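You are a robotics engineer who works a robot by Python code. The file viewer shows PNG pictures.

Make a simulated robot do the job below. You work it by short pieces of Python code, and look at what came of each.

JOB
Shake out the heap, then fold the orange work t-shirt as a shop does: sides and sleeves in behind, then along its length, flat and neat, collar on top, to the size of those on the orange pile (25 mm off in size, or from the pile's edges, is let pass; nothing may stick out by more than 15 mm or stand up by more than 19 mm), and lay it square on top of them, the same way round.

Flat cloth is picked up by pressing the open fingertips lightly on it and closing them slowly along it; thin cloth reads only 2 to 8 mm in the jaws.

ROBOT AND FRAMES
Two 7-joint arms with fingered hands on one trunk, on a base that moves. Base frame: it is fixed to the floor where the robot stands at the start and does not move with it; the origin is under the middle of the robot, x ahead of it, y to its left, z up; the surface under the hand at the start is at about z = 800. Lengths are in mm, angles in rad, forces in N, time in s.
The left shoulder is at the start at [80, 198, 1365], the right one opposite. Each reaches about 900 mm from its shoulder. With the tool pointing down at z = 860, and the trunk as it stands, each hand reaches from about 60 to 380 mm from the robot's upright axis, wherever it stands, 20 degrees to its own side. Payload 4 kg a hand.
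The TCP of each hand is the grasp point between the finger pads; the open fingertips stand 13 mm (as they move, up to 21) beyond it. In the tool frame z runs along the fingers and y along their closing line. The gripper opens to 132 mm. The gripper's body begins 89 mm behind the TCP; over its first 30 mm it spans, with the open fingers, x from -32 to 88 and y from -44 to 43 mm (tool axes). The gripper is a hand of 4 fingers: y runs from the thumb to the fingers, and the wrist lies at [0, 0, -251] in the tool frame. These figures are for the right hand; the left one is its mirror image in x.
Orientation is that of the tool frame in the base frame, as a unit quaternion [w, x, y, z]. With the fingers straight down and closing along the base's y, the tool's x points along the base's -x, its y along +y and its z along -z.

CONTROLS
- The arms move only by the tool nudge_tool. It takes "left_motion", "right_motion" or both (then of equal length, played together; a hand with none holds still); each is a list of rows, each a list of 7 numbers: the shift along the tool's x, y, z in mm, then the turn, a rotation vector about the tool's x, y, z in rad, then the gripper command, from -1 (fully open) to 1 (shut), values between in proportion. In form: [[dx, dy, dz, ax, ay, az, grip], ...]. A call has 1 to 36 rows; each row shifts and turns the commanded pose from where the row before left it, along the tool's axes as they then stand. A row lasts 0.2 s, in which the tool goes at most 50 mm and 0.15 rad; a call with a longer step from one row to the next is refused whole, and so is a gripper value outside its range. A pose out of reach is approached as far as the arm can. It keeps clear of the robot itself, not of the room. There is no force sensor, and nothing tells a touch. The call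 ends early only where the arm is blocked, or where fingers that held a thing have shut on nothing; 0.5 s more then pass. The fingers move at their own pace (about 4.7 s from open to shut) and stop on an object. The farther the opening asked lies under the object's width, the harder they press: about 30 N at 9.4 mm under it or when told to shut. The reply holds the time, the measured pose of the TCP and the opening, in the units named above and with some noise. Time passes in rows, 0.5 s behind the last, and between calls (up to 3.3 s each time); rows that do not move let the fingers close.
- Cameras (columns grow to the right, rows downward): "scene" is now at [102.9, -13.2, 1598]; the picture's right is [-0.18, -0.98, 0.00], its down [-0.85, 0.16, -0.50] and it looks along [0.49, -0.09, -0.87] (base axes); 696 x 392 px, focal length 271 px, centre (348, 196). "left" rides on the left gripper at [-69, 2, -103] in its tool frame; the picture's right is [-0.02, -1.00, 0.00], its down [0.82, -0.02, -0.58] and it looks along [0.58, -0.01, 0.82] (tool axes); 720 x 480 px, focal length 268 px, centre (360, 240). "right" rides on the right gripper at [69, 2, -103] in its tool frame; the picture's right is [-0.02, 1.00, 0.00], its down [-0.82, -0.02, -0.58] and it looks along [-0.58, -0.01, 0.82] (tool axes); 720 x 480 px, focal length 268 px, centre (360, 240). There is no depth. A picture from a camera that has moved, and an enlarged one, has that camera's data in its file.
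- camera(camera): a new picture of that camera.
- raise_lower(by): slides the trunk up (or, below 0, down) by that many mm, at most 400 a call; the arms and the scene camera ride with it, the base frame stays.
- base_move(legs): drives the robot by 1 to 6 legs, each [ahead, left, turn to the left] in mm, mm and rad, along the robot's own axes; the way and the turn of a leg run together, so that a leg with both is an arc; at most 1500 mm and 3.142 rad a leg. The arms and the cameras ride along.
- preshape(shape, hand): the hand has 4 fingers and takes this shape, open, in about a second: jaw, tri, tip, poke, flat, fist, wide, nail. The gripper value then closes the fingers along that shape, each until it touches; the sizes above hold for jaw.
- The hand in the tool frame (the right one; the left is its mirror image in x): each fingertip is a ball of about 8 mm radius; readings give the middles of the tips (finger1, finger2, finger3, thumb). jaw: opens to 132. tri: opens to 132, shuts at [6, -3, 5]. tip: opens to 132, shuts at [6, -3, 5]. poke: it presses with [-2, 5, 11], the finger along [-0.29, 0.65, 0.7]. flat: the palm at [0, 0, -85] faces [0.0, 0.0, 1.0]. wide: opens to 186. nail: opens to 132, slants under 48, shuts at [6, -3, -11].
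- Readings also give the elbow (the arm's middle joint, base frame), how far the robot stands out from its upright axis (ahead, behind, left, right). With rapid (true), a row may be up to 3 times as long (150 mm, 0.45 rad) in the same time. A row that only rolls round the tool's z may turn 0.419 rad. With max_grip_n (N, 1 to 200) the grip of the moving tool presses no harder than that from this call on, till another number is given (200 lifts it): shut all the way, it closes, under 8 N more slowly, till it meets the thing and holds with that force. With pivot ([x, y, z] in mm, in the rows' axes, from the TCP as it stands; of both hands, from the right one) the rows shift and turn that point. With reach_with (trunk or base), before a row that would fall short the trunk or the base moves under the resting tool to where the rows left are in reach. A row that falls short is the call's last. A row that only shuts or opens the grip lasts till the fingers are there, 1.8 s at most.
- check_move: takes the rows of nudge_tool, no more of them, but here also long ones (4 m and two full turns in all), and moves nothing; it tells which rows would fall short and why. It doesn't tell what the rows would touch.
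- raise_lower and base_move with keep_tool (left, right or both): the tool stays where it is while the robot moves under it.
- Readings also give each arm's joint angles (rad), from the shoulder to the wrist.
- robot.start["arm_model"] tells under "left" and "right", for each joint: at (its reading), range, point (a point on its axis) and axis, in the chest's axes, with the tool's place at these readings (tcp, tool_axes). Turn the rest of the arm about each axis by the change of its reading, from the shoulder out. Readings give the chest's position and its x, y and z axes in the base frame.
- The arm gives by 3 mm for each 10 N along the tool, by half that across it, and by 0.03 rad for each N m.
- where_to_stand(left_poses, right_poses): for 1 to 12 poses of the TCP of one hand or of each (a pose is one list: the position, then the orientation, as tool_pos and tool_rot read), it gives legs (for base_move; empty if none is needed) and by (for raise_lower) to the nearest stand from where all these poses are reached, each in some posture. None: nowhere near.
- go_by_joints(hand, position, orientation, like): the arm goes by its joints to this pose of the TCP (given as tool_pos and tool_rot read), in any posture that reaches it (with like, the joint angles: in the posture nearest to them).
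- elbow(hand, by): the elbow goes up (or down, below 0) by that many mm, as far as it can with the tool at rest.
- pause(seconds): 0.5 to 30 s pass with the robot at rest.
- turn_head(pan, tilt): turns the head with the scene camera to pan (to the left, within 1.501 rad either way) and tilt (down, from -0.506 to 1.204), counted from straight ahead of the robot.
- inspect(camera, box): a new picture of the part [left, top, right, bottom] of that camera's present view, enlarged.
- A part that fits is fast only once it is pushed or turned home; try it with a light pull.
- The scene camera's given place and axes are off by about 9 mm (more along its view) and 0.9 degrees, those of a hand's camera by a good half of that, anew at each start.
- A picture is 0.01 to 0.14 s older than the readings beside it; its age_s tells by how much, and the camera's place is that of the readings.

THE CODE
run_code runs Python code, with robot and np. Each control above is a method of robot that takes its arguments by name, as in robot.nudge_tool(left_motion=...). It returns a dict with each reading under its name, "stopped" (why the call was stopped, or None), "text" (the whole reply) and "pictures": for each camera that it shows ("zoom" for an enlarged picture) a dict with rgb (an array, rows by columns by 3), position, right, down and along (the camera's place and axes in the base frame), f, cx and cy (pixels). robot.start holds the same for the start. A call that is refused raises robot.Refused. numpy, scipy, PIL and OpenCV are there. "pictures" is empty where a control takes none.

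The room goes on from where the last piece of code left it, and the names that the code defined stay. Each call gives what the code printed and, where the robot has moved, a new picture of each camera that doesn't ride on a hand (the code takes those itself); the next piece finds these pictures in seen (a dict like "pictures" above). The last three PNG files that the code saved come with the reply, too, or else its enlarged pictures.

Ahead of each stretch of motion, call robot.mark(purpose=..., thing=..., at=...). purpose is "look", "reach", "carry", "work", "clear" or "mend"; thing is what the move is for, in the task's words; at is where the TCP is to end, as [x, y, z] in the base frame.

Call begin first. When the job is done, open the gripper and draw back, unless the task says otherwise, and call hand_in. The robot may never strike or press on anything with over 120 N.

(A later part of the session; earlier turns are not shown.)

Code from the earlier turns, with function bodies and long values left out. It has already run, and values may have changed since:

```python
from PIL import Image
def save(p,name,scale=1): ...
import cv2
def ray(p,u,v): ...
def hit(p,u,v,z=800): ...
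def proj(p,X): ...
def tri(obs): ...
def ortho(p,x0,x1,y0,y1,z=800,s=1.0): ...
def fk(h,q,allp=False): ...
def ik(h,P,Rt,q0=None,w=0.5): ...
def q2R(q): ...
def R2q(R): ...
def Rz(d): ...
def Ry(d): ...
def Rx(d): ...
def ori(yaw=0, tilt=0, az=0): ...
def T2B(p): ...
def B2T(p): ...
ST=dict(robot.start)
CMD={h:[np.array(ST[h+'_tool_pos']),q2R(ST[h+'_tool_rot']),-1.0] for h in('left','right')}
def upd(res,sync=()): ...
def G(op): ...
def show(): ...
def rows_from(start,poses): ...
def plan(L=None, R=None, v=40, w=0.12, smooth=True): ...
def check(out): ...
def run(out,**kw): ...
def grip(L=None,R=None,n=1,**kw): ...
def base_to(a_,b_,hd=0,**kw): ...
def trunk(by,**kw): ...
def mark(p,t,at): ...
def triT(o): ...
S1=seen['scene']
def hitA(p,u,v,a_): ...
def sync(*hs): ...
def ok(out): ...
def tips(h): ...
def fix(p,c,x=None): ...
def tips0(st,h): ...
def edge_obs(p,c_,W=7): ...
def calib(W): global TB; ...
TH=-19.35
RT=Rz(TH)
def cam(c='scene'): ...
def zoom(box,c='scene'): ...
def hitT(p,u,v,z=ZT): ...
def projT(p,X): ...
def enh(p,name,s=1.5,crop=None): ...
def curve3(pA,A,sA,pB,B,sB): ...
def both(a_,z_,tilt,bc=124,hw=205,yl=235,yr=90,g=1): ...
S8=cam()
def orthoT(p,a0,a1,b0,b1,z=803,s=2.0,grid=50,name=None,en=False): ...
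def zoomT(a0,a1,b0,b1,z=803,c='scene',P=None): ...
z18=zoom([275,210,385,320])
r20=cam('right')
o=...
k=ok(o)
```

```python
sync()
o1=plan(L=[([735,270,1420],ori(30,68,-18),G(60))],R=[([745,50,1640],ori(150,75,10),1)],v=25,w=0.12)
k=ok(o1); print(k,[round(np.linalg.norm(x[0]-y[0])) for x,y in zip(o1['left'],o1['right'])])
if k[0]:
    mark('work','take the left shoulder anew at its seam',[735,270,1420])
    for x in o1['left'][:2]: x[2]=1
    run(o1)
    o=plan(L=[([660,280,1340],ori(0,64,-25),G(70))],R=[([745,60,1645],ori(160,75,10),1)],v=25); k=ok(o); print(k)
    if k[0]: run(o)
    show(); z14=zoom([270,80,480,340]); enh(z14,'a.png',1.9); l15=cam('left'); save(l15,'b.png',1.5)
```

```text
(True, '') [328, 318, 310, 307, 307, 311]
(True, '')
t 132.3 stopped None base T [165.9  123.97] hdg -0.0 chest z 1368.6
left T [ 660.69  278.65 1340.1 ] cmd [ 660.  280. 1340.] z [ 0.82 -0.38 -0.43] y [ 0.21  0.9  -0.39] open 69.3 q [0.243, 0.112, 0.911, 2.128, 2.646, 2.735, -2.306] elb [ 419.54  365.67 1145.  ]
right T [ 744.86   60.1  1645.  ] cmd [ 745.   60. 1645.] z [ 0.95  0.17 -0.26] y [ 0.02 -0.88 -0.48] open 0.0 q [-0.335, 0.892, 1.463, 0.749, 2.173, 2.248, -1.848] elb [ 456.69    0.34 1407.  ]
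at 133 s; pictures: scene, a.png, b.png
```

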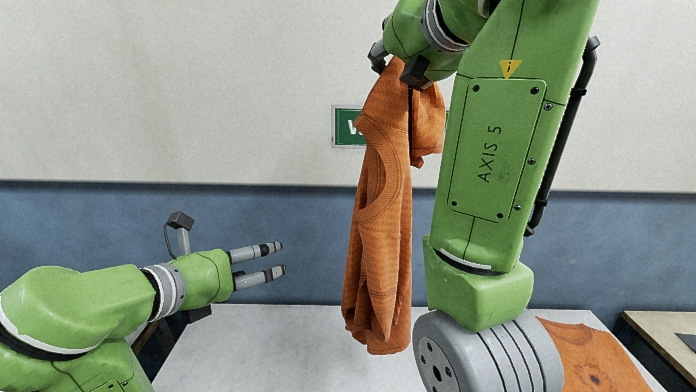

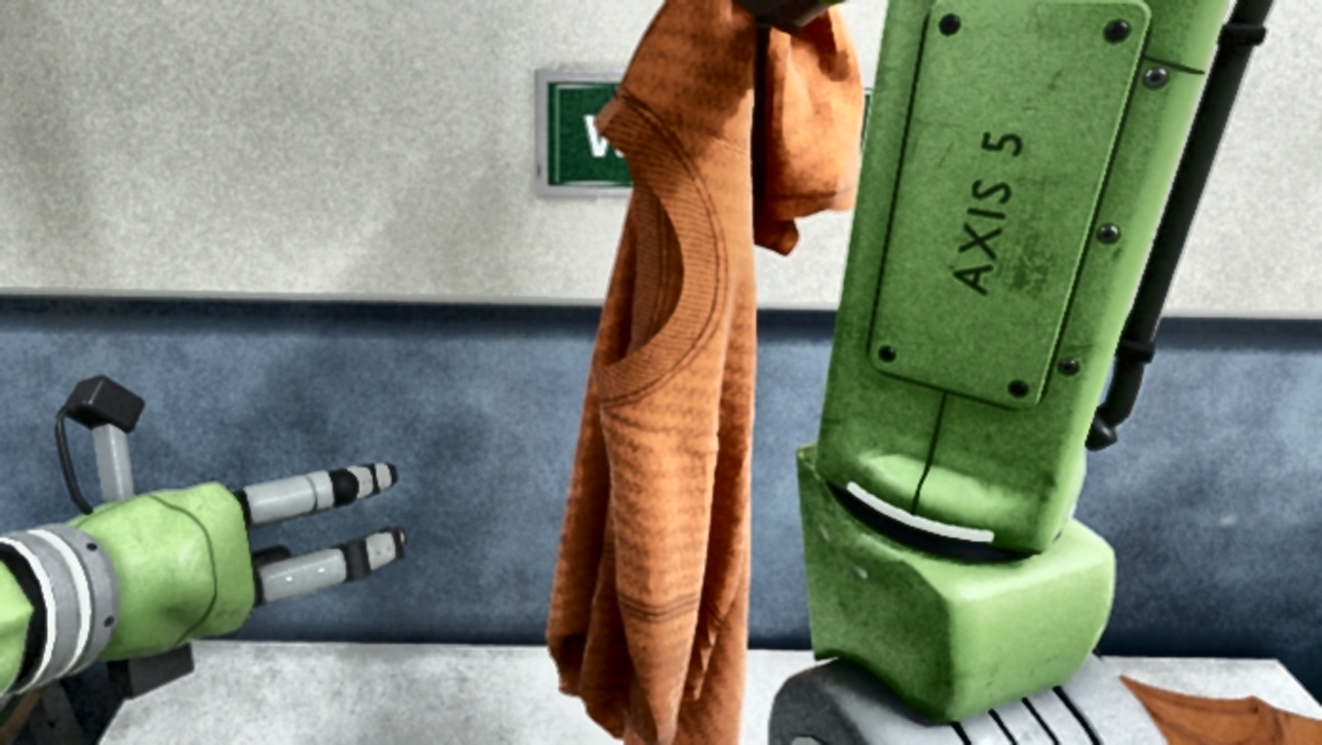

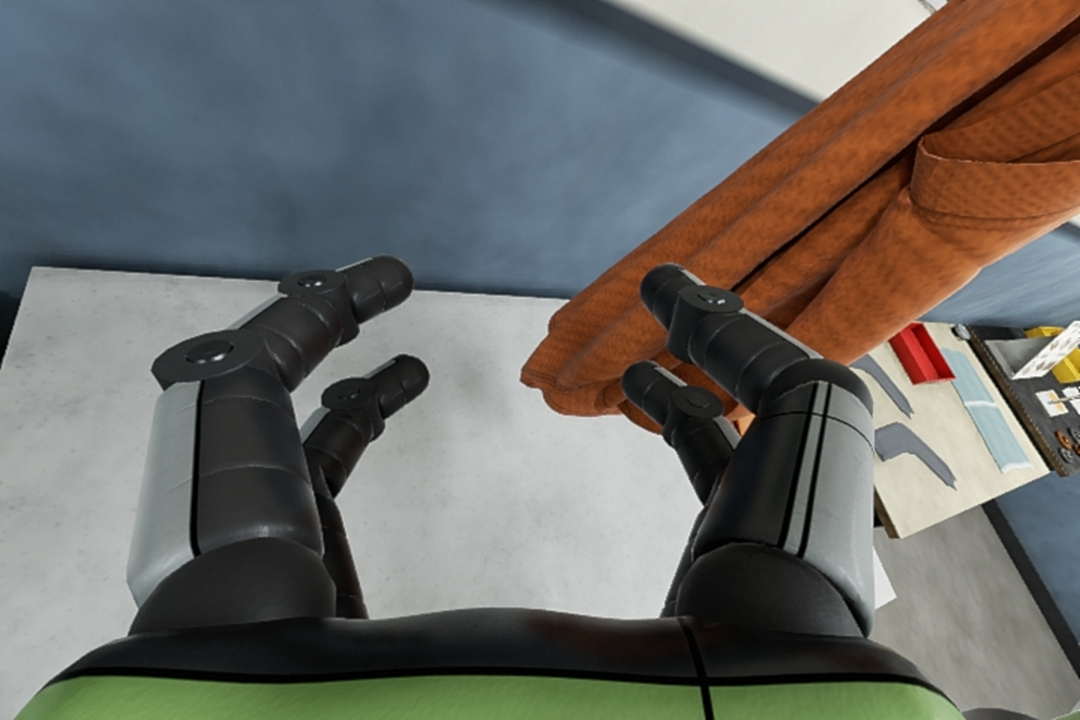

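```python
z20=zoom([335,195,425,320]); save(z20,'c.png',1.6)
Xn,e=triT([(z14,597/1.9,368/1.9),(l15,920/1.5,145/1.5)]); print(Xn,e)
print(triT([(z14,603/1.9,403/1.9),(l15,912/1.5,205/1.5)]))
Xs=hitA(z14,620/1.9,598/1.9,Xn[0]-5); print(Xs,hitA(z14,695/1.9,603/1.9,Xn[0]-30))
sync()
for az,tilt in[(-55,54),(-50,54),(-45,56)]:
    Rg=ori(az+180,tilt,az) ; hd=np.array([np.cos(np.radians(az)),np.sin(np.radians(az)),0]); tgt=Xs+hd*15+[0,0,20]; pre=tgt-hd*65
    Rg=ori(az,tilt,az)
    k=ok(plan(L=[(pre,Rg,G(60)),(tgt,Rg,None)],v=30)); print(az,tilt,k)
    if not k[0]:
        Rg=ori(az+180,tilt,az); k=ok(plan(L=[(B2T(CMD['left'][0])*.5+pre*.5,ori(60,58,-40),G(60)),(pre,Rg,G(60)),(tgt,Rg,None)],v=30)); print('  flipped',k)
```

```text
[ 717.2   118.73 1412.52] [1.2 1.2]
(array([ 698.07,  115.07, 1399.43]), array([1.2, 1.2]))
[ 712.2    97.58 1227.11] [ 687.2    48.65 1249.64]
-55 54 (True, '')
-50 54 (True, '')
-45 56 (True, '')
at 134 s; pictures: scene, c.png
```

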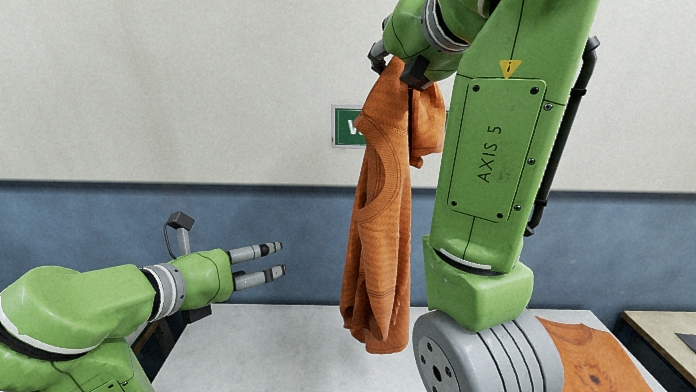

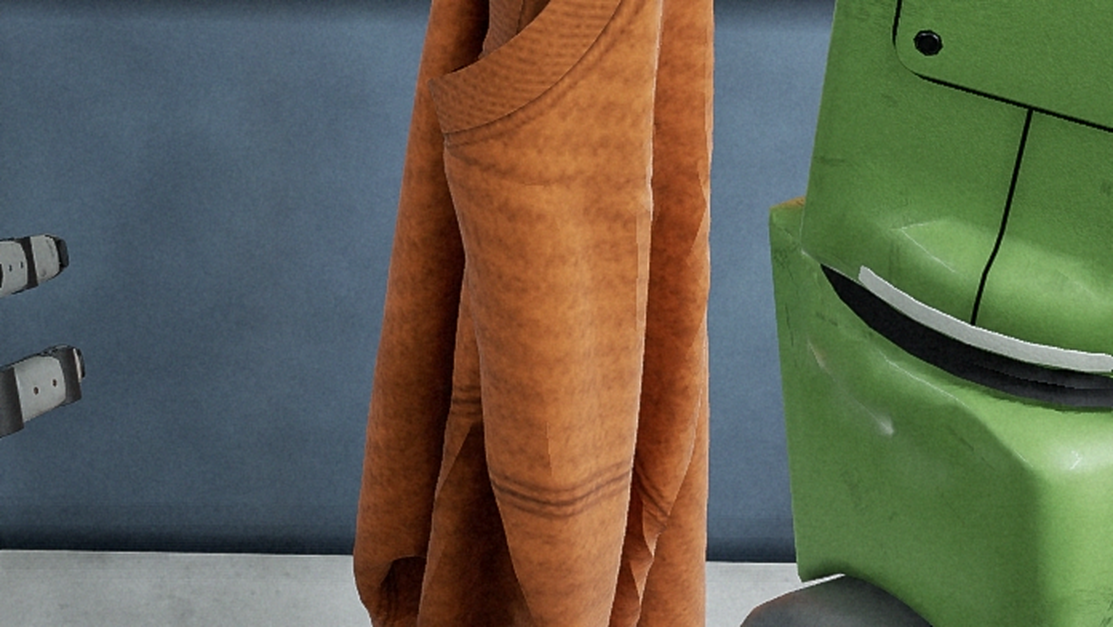

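```python
az,tilt=-55,54; Rg=ori(az,tilt,az); hd=np.array([np.cos(np.radians(az)),np.sin(np.radians(az)),0])
tgt=np.array([692,85,1280.]); pre=tgt-hd*70
o=plan(L=[(pre,Rg,G(70))],v=30); k=ok(o); print(k, ok(plan(L=[(pre,Rg,G(70)),(tgt,None,None)])))
if k[0]:
    mark('reach','left shoulder of the t-shirt',tgt)
    run(o); show(); z21=zoom([325,205,415,320]); save(z21,'a.png',1.6); l16=cam('left'); save(l16,'b.png',1.6)
```

```text
(True, '') (True, '')
t 136.6 stopped None base T [165.93 123.88] hdg -0.0 chest z 1368.6
left T [ 652.06  141.76 1279.2 ] cmd [ 651.85  142.34 1280.  ] z [ 0.47 -0.66 -0.59] y [0.82 0.58 0.  ] open 69.3 q [-0.052, 0.073, 0.939, 1.869, 2.742, 2.74, -2.988] elb [ 417.85  313.14 1143.  ]
right T [ 744.75   59.53 1645.2 ] cmd [ 744.86   60.1  1645.  ] z [ 0.95  0.17 -0.26] y [ 0.02 -0.88 -0.48] open 0.0 q [-0.337, 0.892, 1.464, 0.747, 2.171, 2.25, -1.85] elb [ 456.69    0.34 1408.  ]
at 137 s; pictures: scene, a.png, b.png
```

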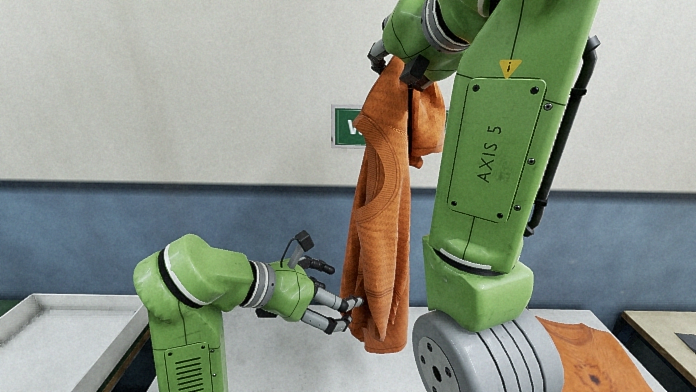

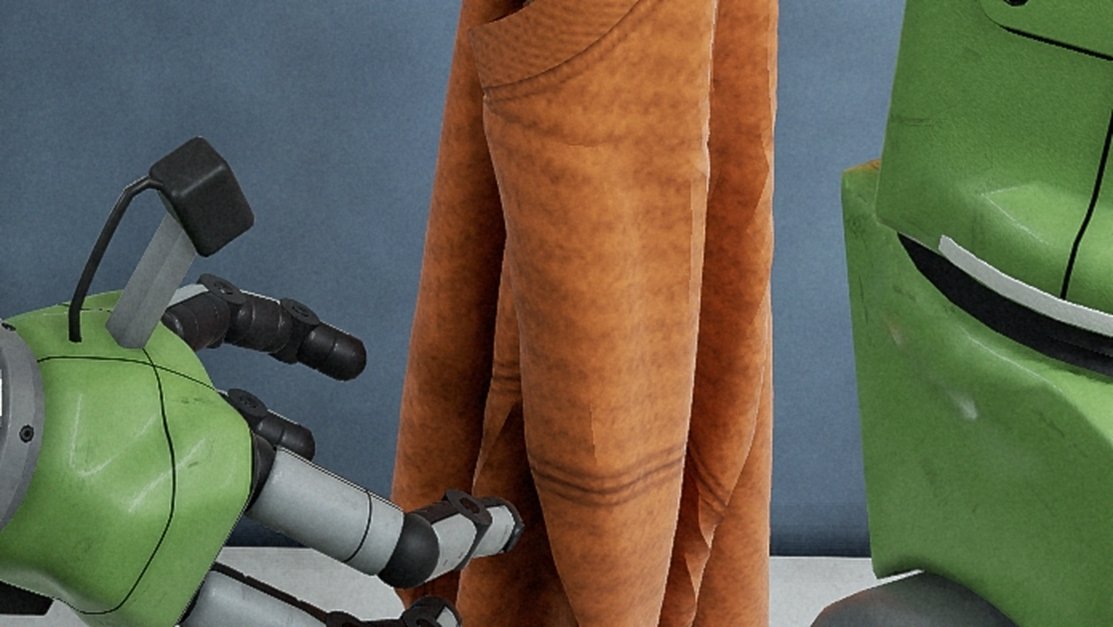

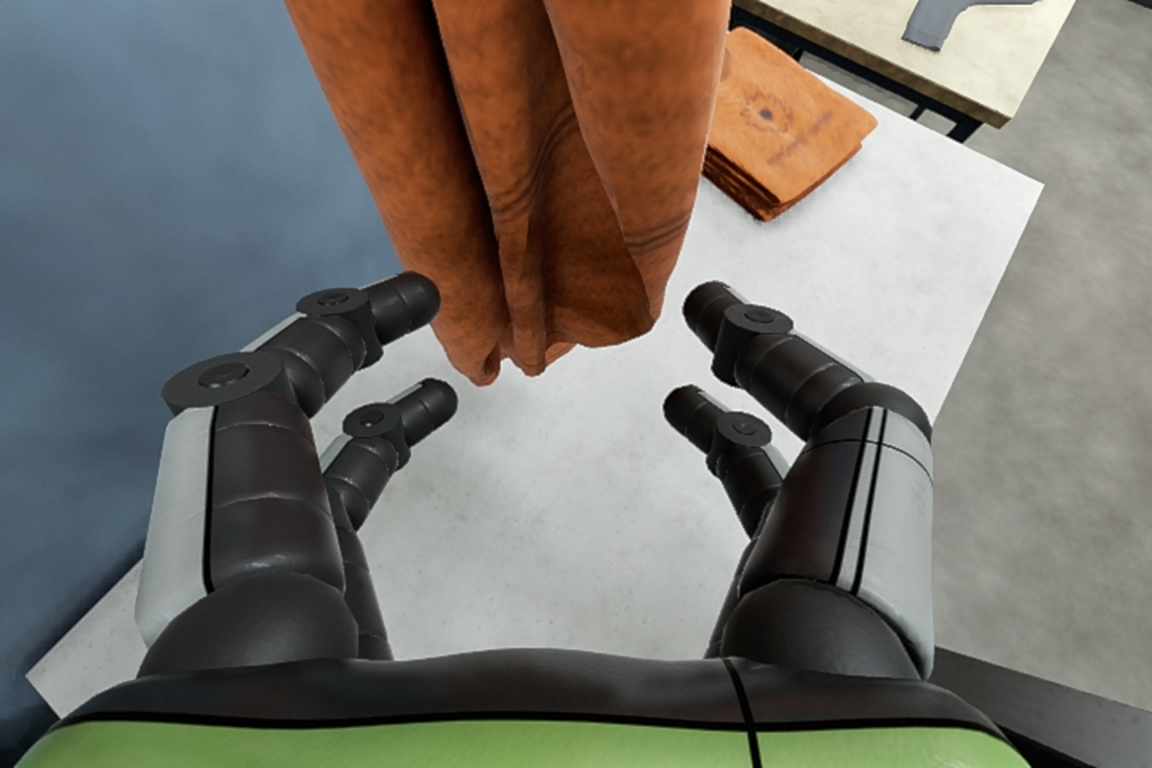

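```python
l17=zoom([320,40,460,190],'left'); enh(l17,'b.png',1.6)
z22=zoom([355,270,400,312]); enh(z22,'a.png',1.6)
print(triT([(z21,532/1.6,465/1.6),(l16,626/1.6,243/1.6)]))
print(curve3(z21,[(533,465),(555,480),(585,492),(630,485),(682,460)],1.6,l16,[(625,243),(640,244),(660,235),(680,222),(692,212)],1.6))
print(triT([(z21,492/1.6,378/1.6),(l16,500/1.6,212/1.6)]))
```

```text
(array([ 661.39,   92.45, 1276.14]), array([0.1, 0.1]))
[[ 652.73   92.95 1285.36    0.  ]
 [ 654.22   85.29 1277.29    0.01]
 [ 652.8    75.38 1273.6     0.01]
 [ 652.21   62.24 1274.32    2.79]
 [ 658.69   48.43 1269.57   10.95]]
(array([ 710.13,  104.07, 1267.91]), array([0.2, 0.2]))
at 137 s; pictures: b.png, a.png
```

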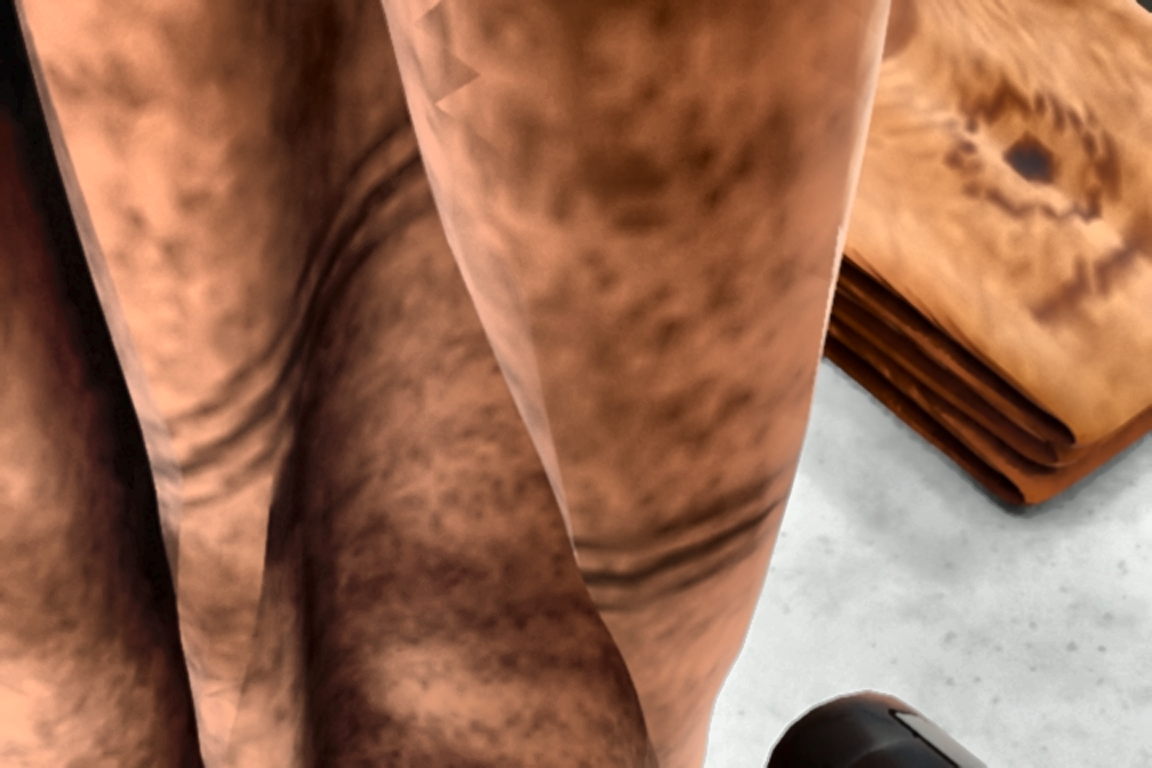

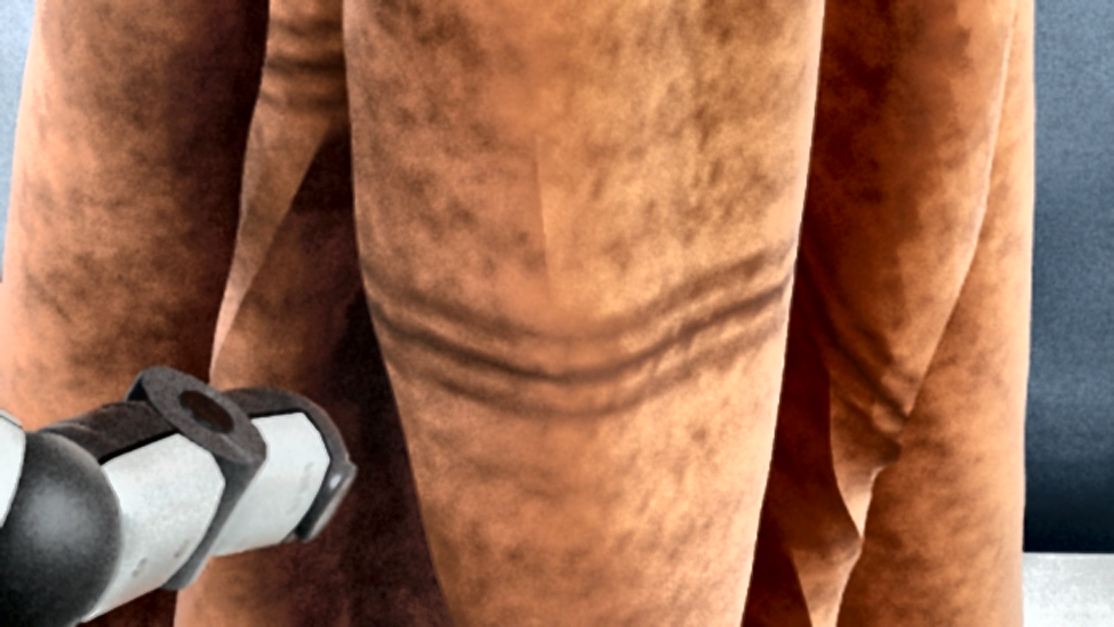

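```python
g=np.asarray(l15['rgb']).astype('uint8')[60:260,480:700]
lab=cv2.cvtColor(g,cv2.COLOR_RGB2LAB); lab[...,0]=cv2.createCLAHE(3,(3,3)).apply(lab[...,0])
Image.fromarray(cv2.resize(cv2.cvtColor(lab,cv2.COLOR_LAB2RGB),None,fx=4.5,fy=4.5,interpolation=cv2.INTER_CUBIC)).save('a.png')
l18=zoom([250,0,430,110],'left'); enh(l18,'b.png',1.5)
z23=zoom([345,200,400,275]); enh(z23,'c.png',1.7)
print(B2T(l15['position']),B2T(l16['position']))
```

```text
[ 606.47  335.2  1446.3 ] [ 621.19  181.51 1400.98]
at 137 s; pictures: a.png, b.png, c.png
```

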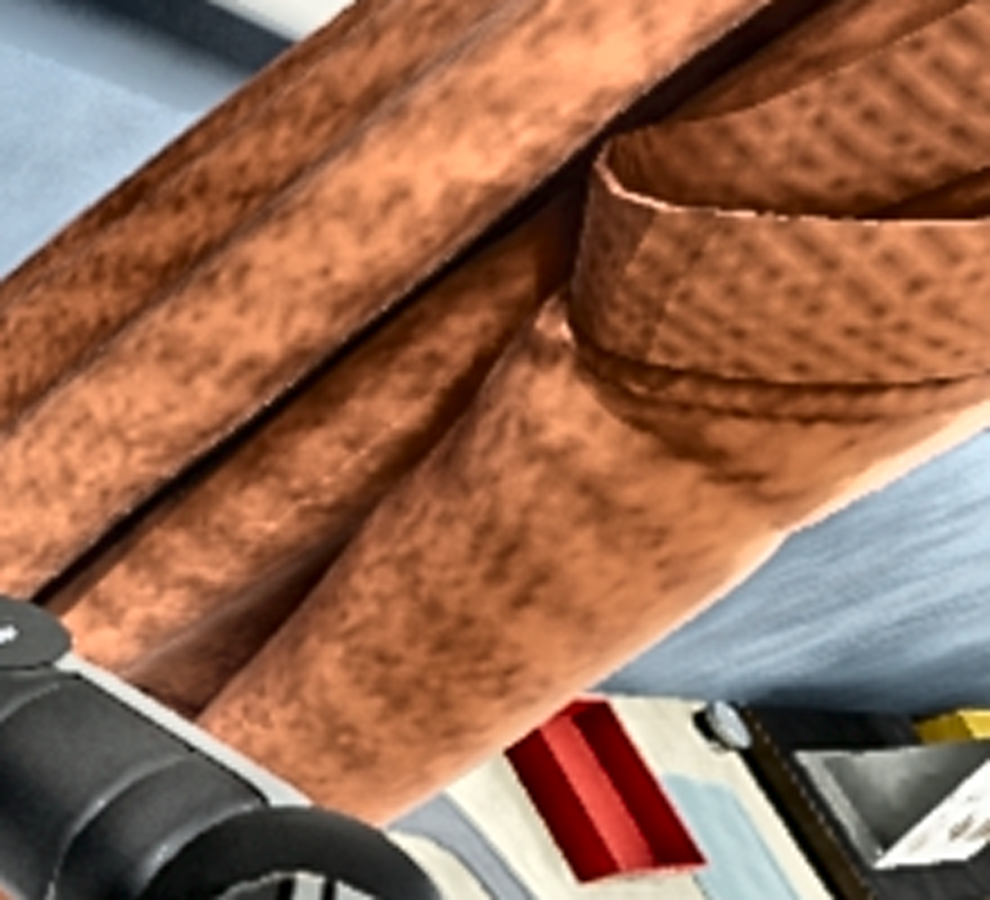

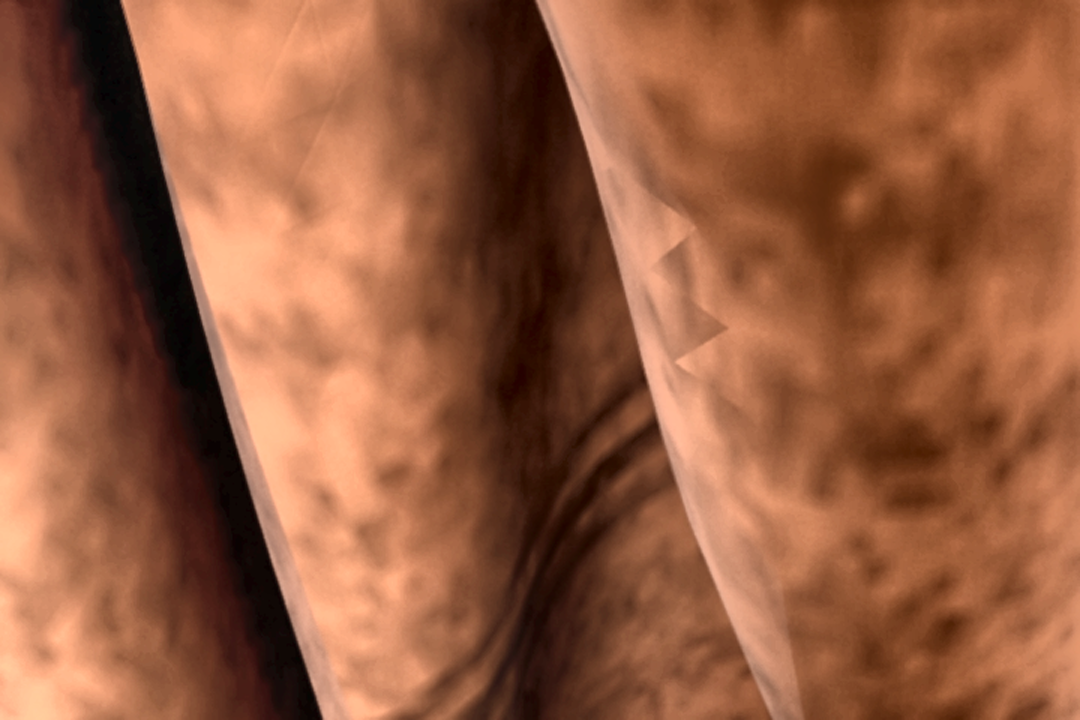

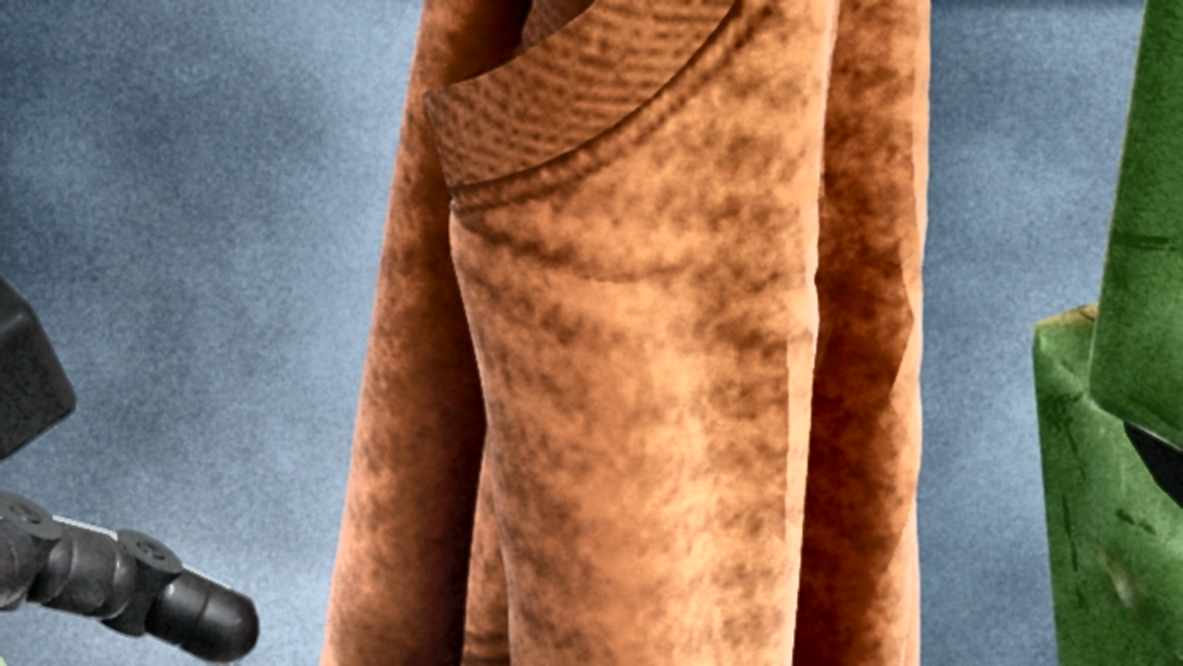

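```python
sync()
for az,tilt in[(-68,52),(-62,52),(-58,52),(-55,54)]:
    Rg=ori(az+180,tilt,az); hd=np.array([np.cos(np.radians(az)),np.sin(np.radians(az)),0]); tgt=np.array([667,76,1292.]); pre=tgt-hd*55
    Ra=ori(-55+90,54,-55)
    o=plan(L=[([642,152,1288],Ra,G(50)),(pre-hd*8,Rg,G(50)),(tgt,Rg,G(50))],v=18,w=0.145)
    k=ok(o); print(az,tilt,k,len(o['left']))
    if k[0]: break
if k[0]:
    run(o); show(); z21=zoom([325,205,415,320]); save(z21,'a.png',1.4); l16=cam('left'); save(l16,'b.png',1.5)
```

```text
-68 52 (True, '') 25
t 143.3 stopped None base T [165.9  123.97] hdg -0.0 chest z 1368.6
left T [ 668.44   77.03 1291.5 ] cmd [ 667.   76. 1292.] z [ 0.29 -0.73 -0.62] y [-0.93 -0.37 -0.  ] open 49.7 q [-0.176, 0.248, 0.932, 1.6, 2.819, 2.709, 0.07] elb [ 451.2   284.57 1175.  ]
right T [ 745.01   59.09 1645.  ] cmd [ 744.75   59.53 1645.2 ] z [ 0.95  0.17 -0.26] y [ 0.02 -0.88 -0.48] open 0.0 q [-0.337, 0.892, 1.464, 0.747, 2.171, 2.25, -1.85] elb [ 456.35    1.28 1408.  ]
at 144 s; pictures: scene, a.png, b.png
```

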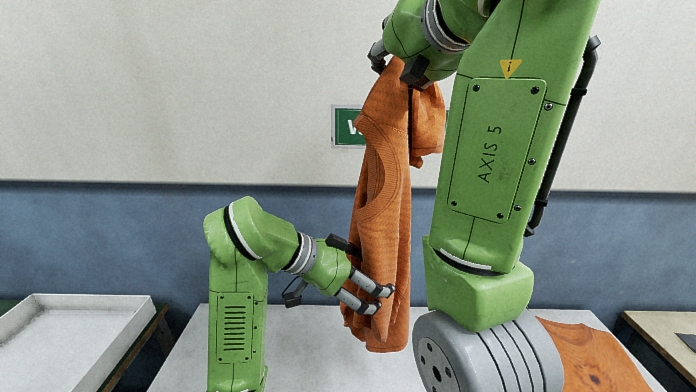

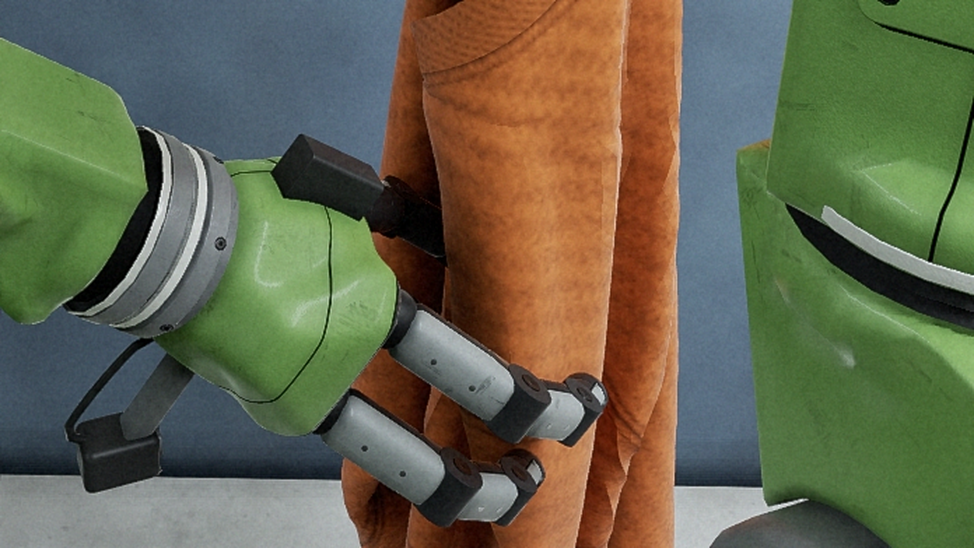

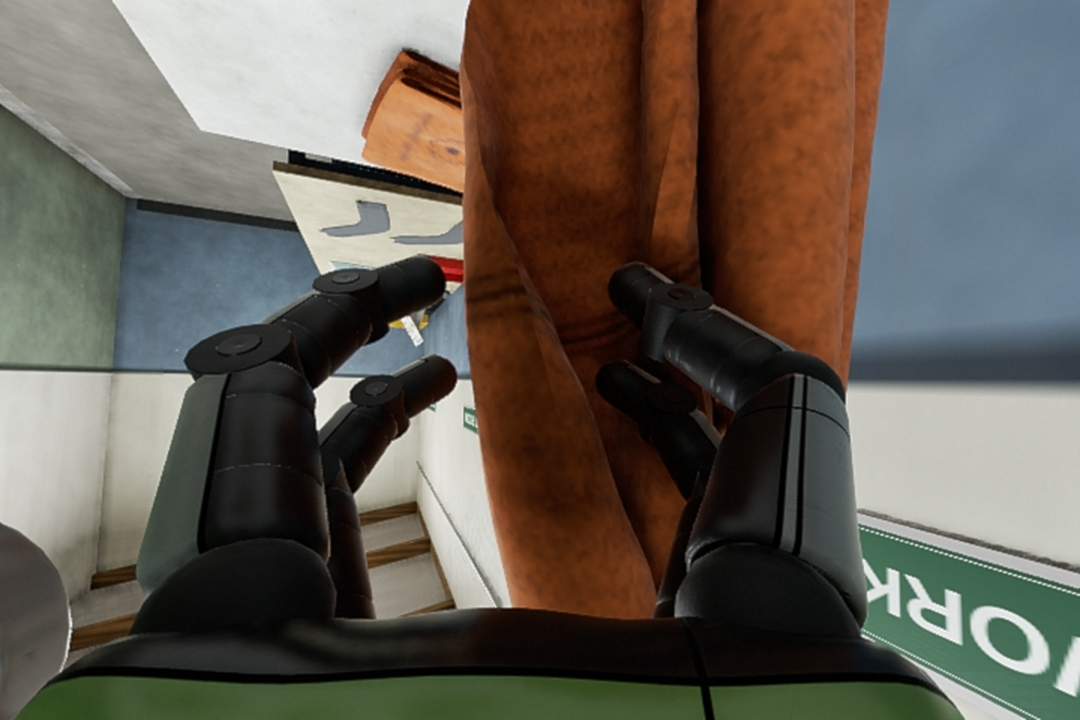

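```python
run(plan(L=[([664,76,1292],None,1,2)],smooth=False)); grip(L=1,n=1); 
if ST['left_opening']>3: grip(L=1,n=1)
show(); l16=cam('left'); enh(l16,'b.png',1.5)
sync(); print(np.linalg.norm(CMD['left'][0]-CMD['right'][0]))
o=plan(L=[([710,200,1400],ori(100,58,-35),1),([745,299,1560],ori(90,64,-8),1)],R=[([745,10,1610],ori(130,70,10),1),([745,-51,1560],ori(90,64,8),1)],v=35,w=0.14)
print([round(np.linalg.norm(x[0]-y[0])) for x,y in zip(o['left'],o['right'])])
k=ok(o); print(k)
if k[0]:
    mark('work','shake out the t-shirt by its shoulders',[745,299,1560])
    run(o); show()
    S11=cam(); save(S11,'a.png',1.7); z19=zoom([200,60,480,220]); enh(z19,'c.png',1.9)
```

```text
t 145.6 stopped None base T [165.9  123.97] hdg -0.0 chest z 1368.6
left T [ 664.67   76.87 1291.8 ] cmd [ 664.   76. 1292.] z [ 0.29 -0.73 -0.62] y [-0.93 -0.37 -0.  ] open 2.1 q [-0.18, 0.237, 0.942, 1.607, 2.81, 2.717, 0.066] elb [ 449.92  285.19 1175.  ]
right T [ 744.75   59.53 1645.2 ] cmd [ 744.75   59.53 1645.2 ] z [ 0.95  0.17 -0.26] y [ 0.02 -0.88 -0.48] open 0.0 q [-0.339, 0.892, 1.466, 0.747, 2.169, 2.25, -1.85] elb [ 456.35    1.28 1408.  ]
362.772669863649
[336, 315, 298, 288, 283, 280, 282, 290, 305, 325, 350]
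(True, '')
t 149.6 stopped None base T [165.9  123.97] hdg -0.0 chest z 1369.8
left T [ 745.24  300.18 1558.  ] cmd [ 745.  299. 1560.] z [ 0.89 -0.12 -0.44] y [-0.45 -0.08 -0.89] open 0.0 q [0.031, 0.682, 1.504, 0.908, 2.241, 2.604, -0.932] elb [ 466.3   329.09 1366.  ]
right T [ 745.74  -50.14 1559.5 ] cmd [ 745.  -51. 1560.] z [ 0.89  0.12 -0.44] y [-0.45  0.08 -0.89] open 0.0 q [0.03, 0.707, 1.468, 0.937, 2.197, 2.651, -0.972] elb [ 472.2   -80.06 1367.  ]
at 150 s; pictures: scene, b.png, a.png, c.png
```

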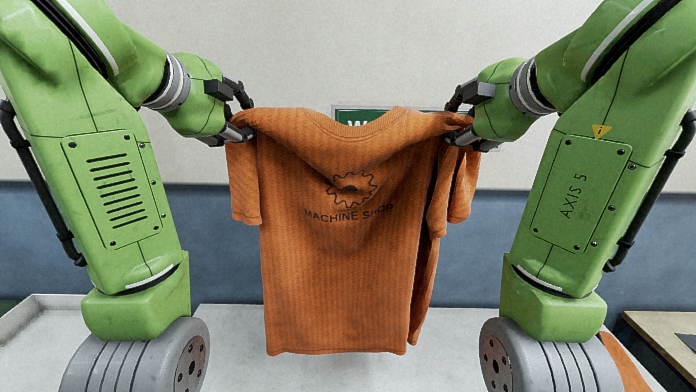

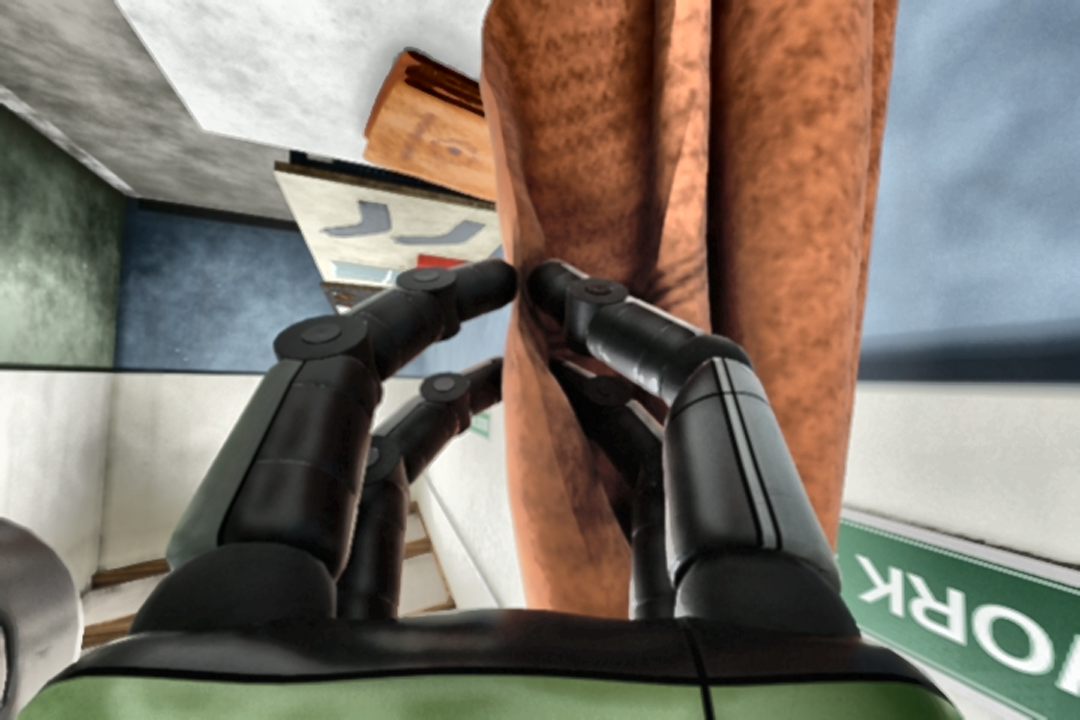

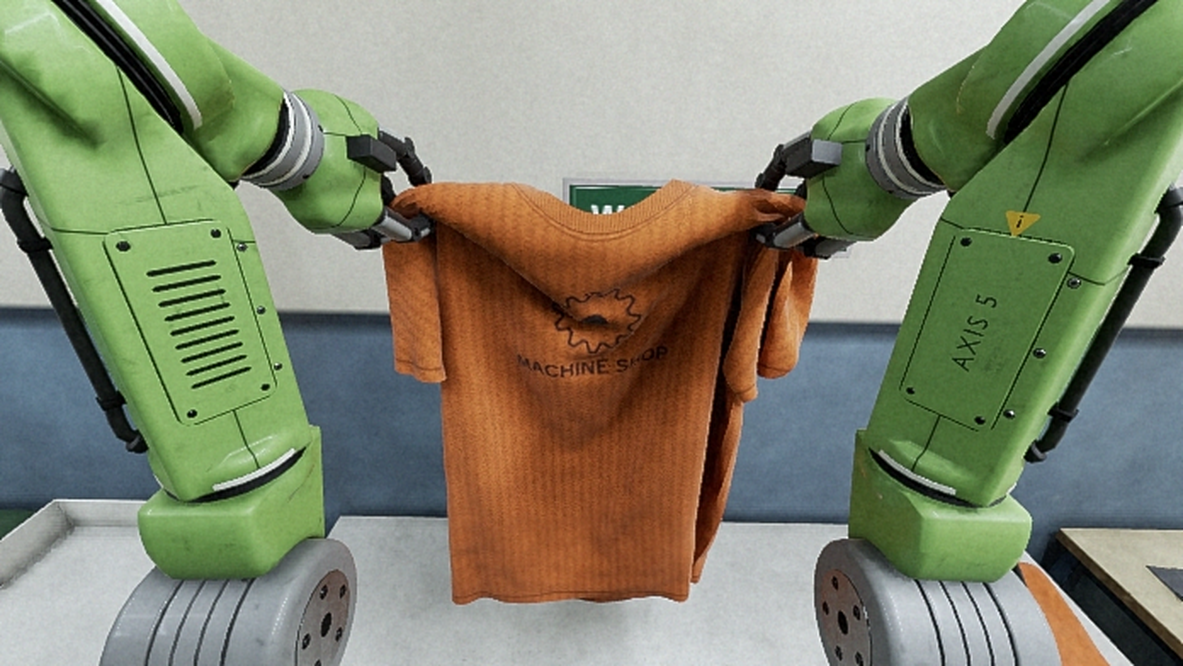

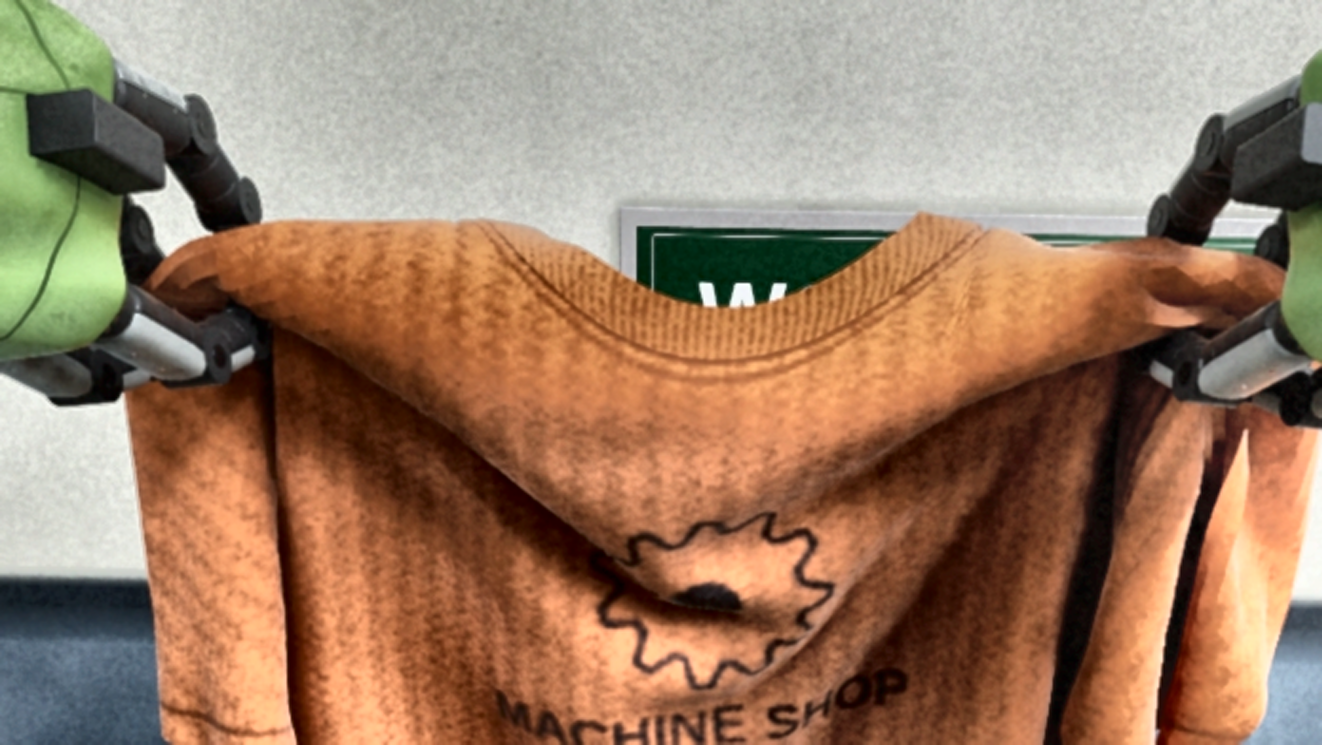

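```python
def crop(p,box,s,name):
    g=np.asarray(p['rgb']).astype('uint8')[box[1]:box[3],box[0]:box[2]]
    g=(255*(g/255.)**0.6).astype('uint8'); Image.fromarray(cv2.resize(g,None,fx=s,fy=s,interpolation=cv2.INTER_CUBIC)).save(name)
S8f=fix(S8['raw'],'scene'); S1f=fix(S1,'scene')
im=orthoT(S8f,-100,1100,-1300,1300,z=30,s=.5,grid=100); im2=orthoT(S1f,-100,1100,-1300,1300,z=30,s=.5,grid=100)
Image.fromarray((255*(np.vstack([im,im2])/255.)**.6).astype('uint8')).save('a.png')
print([hitT(S8f,u/1.7,v/1.7,342) for u,v in[(495,650),(676,650),(540,562),(640,562),(535,597)]])
print([hitA(S11,u/1.7,v/1.7,745) for u,v in[(452,600),(688,598),(575,598)]])
z24=zoom([220,180,490,370]); enh(z24,'b.png',1.8)
```

```text
[array([ 77.42, 325.83, 342.  ]), array([ 78.2 , -79.91, 342.  ]), array([254.78, 236.08, 342.  ]), array([255.73,  -8.16, 342.  ]), array([180.62, 243.33, 342.  ])]
[array([745.  , 332.63, 960.15]), array([745.  , -28.48, 974.41]), array([745.  , 143.75, 969.95])]
at 151 s; pictures: a.png, b.png
```

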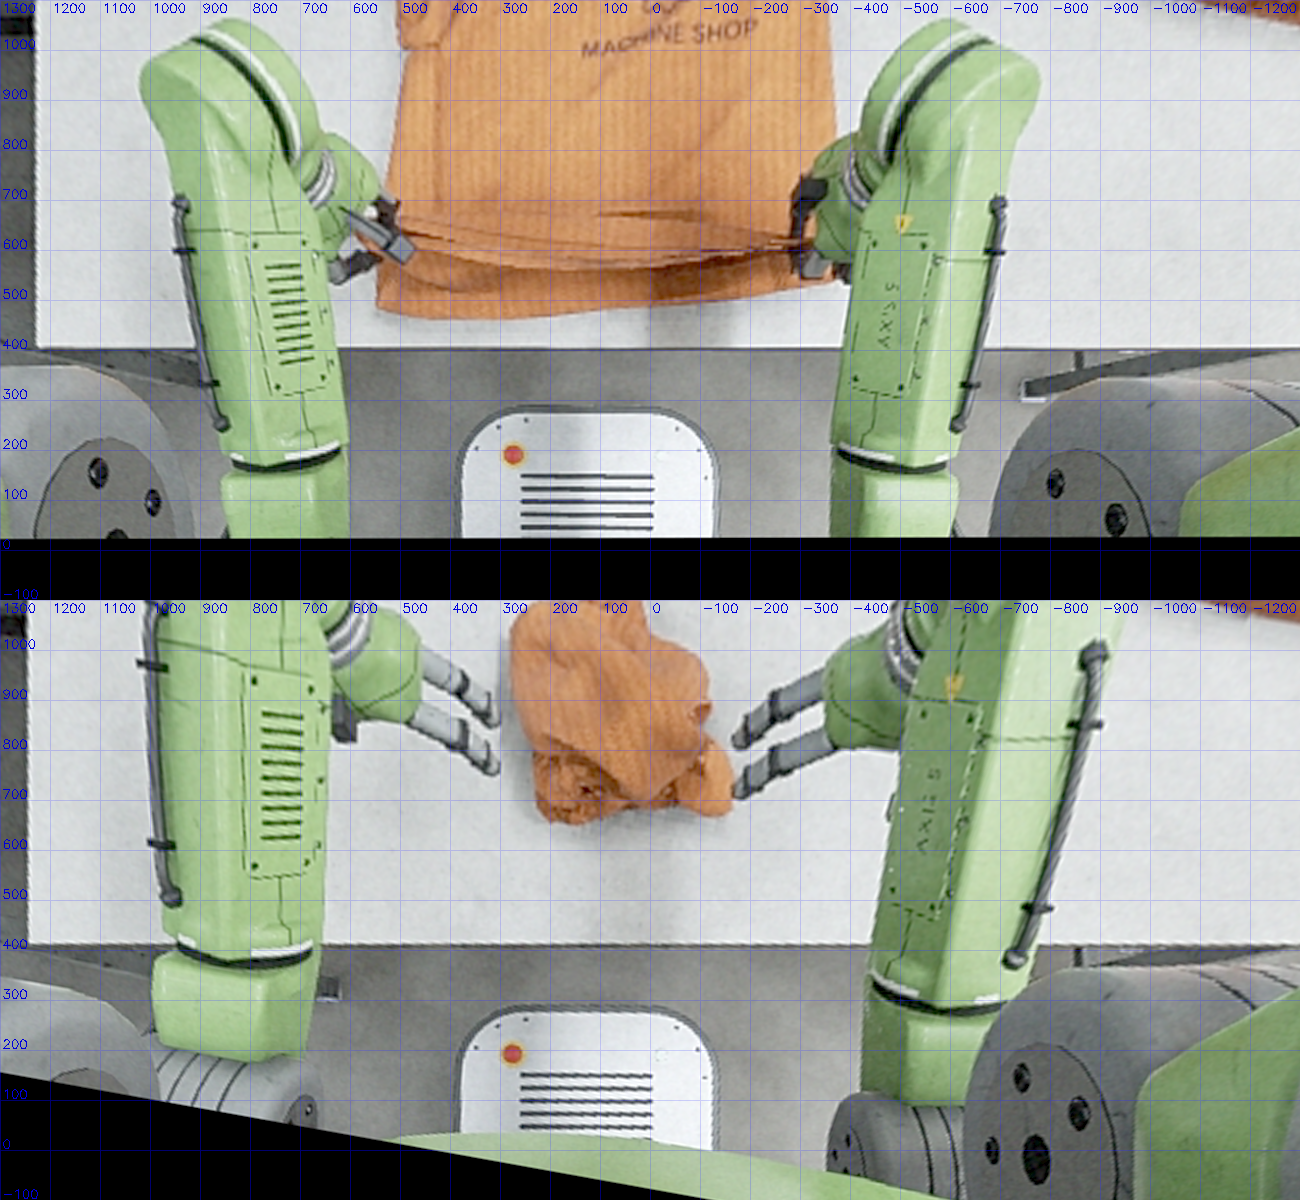

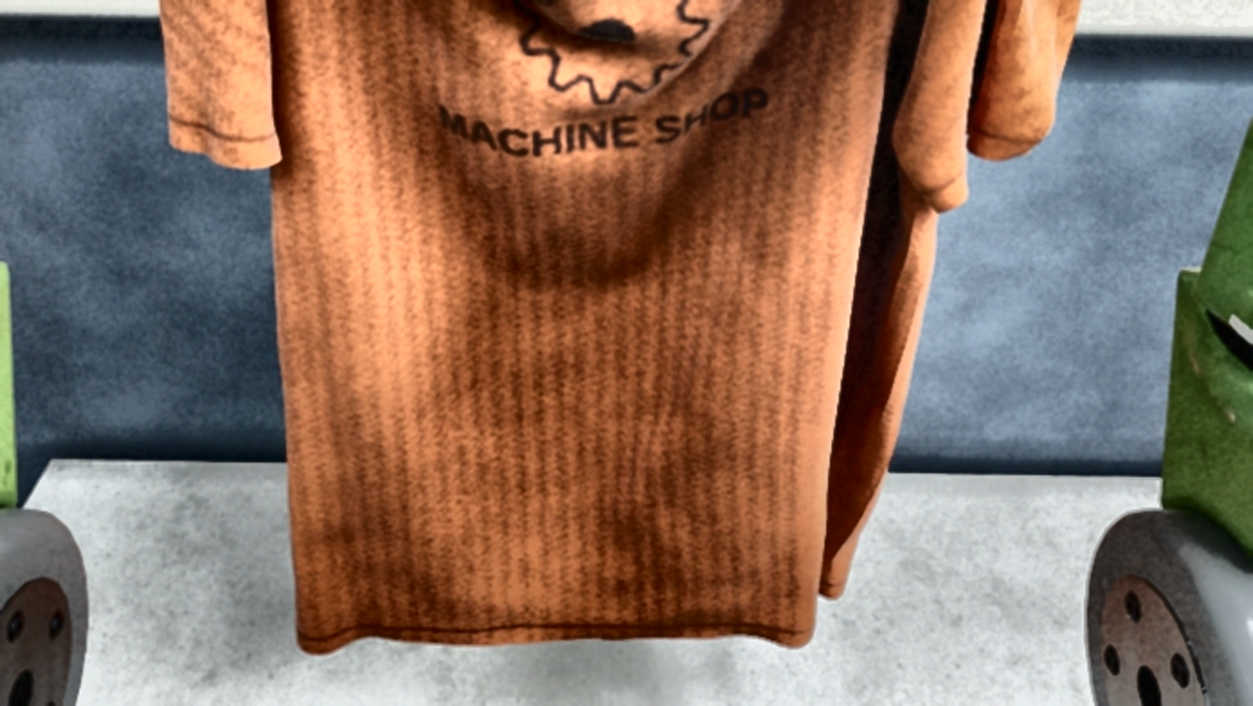

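```python
def basepose():
    x,y,h=ST['robot x, y, heading']; p=B2T([x,y,0]); return np.array([p[0],p[1],np.degrees(h)-TH])
def emu(w,bp,dz=0):
    # waypoint given for a base pose bp (and trunk dz higher) -> same pose relative to the robot as it stands now
    c=basepose(); Rr=Rz(c[2]-bp[2]); p=Rr@(np.array(w[0],float)-[bp[0],bp[1],0])+[c[0],c[1],-dz]
    return (p,Rr@w[1],w[2])
def okw(L=None,R=None):
    kw={}
    for h,ws in(('left',L),('right',R)):
        if ws: kw[h+'_motion']=rows_from(CMD[h],[(T2B(w[0]),RT@w[1],CMD[h][2]) for w in ws])
    try: t=robot.check_move(**kw)['text']
    except robot.Refused as e: return False,str(e)
    return 'every row' in t,' | '.join(x[:170] for x in t.split('\n') if 'short' in x)
sync()
AC=612; HW=181
def layw(bh,z,tl,tr,azl=90,azr=75): return ([AC-HW,bh,z],ori(180,tl,azl),1),([AC+HW,bh,z],ori(180,tr,azr),1)
for HD,ab in[(45,160),(50,150),(55,140),(60,130)]:
    seq=[(layw(620,1470,62,60),140),(layw(585,1400,56,56),140),(layw(480,1300,45,45),140),(layw(400,1230,35,38),140),(layw(330,1170,25,30),140),
         (layw(330,1170,25,30),-30),(layw(330,1170,25,30),-140),(layw(200,1060,25,28),-140),(layw(60,940,22,25),-140),(layw(60,940,22,25),-380),(layw(-60,850,25,25),-380),(layw(-140,830,25,25),-380)]
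    print(HD,okw([emu(w[0],(ab,bb,HD)) for w,bb in seq],[emu(w[1],(ab,bb,HD)) for w,bb in seq]))
```

```text
45 (False, 'left hand would fall short: row 3, 4, 5, 6, 7, 8, 9 (row 3: joint 3, 6 at its end (1 is at the shoulder); short by 130.0 mm and 0.175 rad; another posture of the arm reac | right hand would fall short: row 1, 2, 10, 11, 12 (row 1: joint 5 at its end (1 is at the shoulder); short by 25.0 mm and 0.07 rad; another posture of the arm reaches the')
50 (False, 'left hand would fall short: row 3, 4, 5, 6, 7 (row 3: joint 3, 6 at its end (1 is at the shoulder); short by 105.0 mm and 0.14 rad; another posture of the arm reaches the | right hand would fall short: row 1, 2, 10, 11, 12 (row 1: joint 5 at its end (1 is at the shoulder); short by 22.0 mm and 0.052 rad; another posture of the arm reaches th')
55 (False, 'left hand would fall short: row 3, 4, 5, 6, 7 (row 3: joint 3, 6 at its end (1 is at the shoulder); short by 73.0 mm and 0.105 rad; another posture of the arm reaches the | right hand would fall short: row 1, 2, 10, 11, 12 (row 1: joint 5 at its end (1 is at the shoulder); short by 23.0 mm and 0.052 rad; another posture of the arm reaches th')
60 (False, 'left hand would fall short: row 3, 4, 5, 6, 12 (row 3: joint 3, 6 at its end (1 is at the shoulder); short by 25.0 mm and 0.035 rad; another posture of the arm reaches th | right hand would fall short: row 1, 2, 10, 11, 12 (row 1: joint 5 at its end (1 is at the shoulder); short by 31.0 mm and 0.052 rad; another posture of the arm reaches th')
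at 151 s; pictures: scene
```

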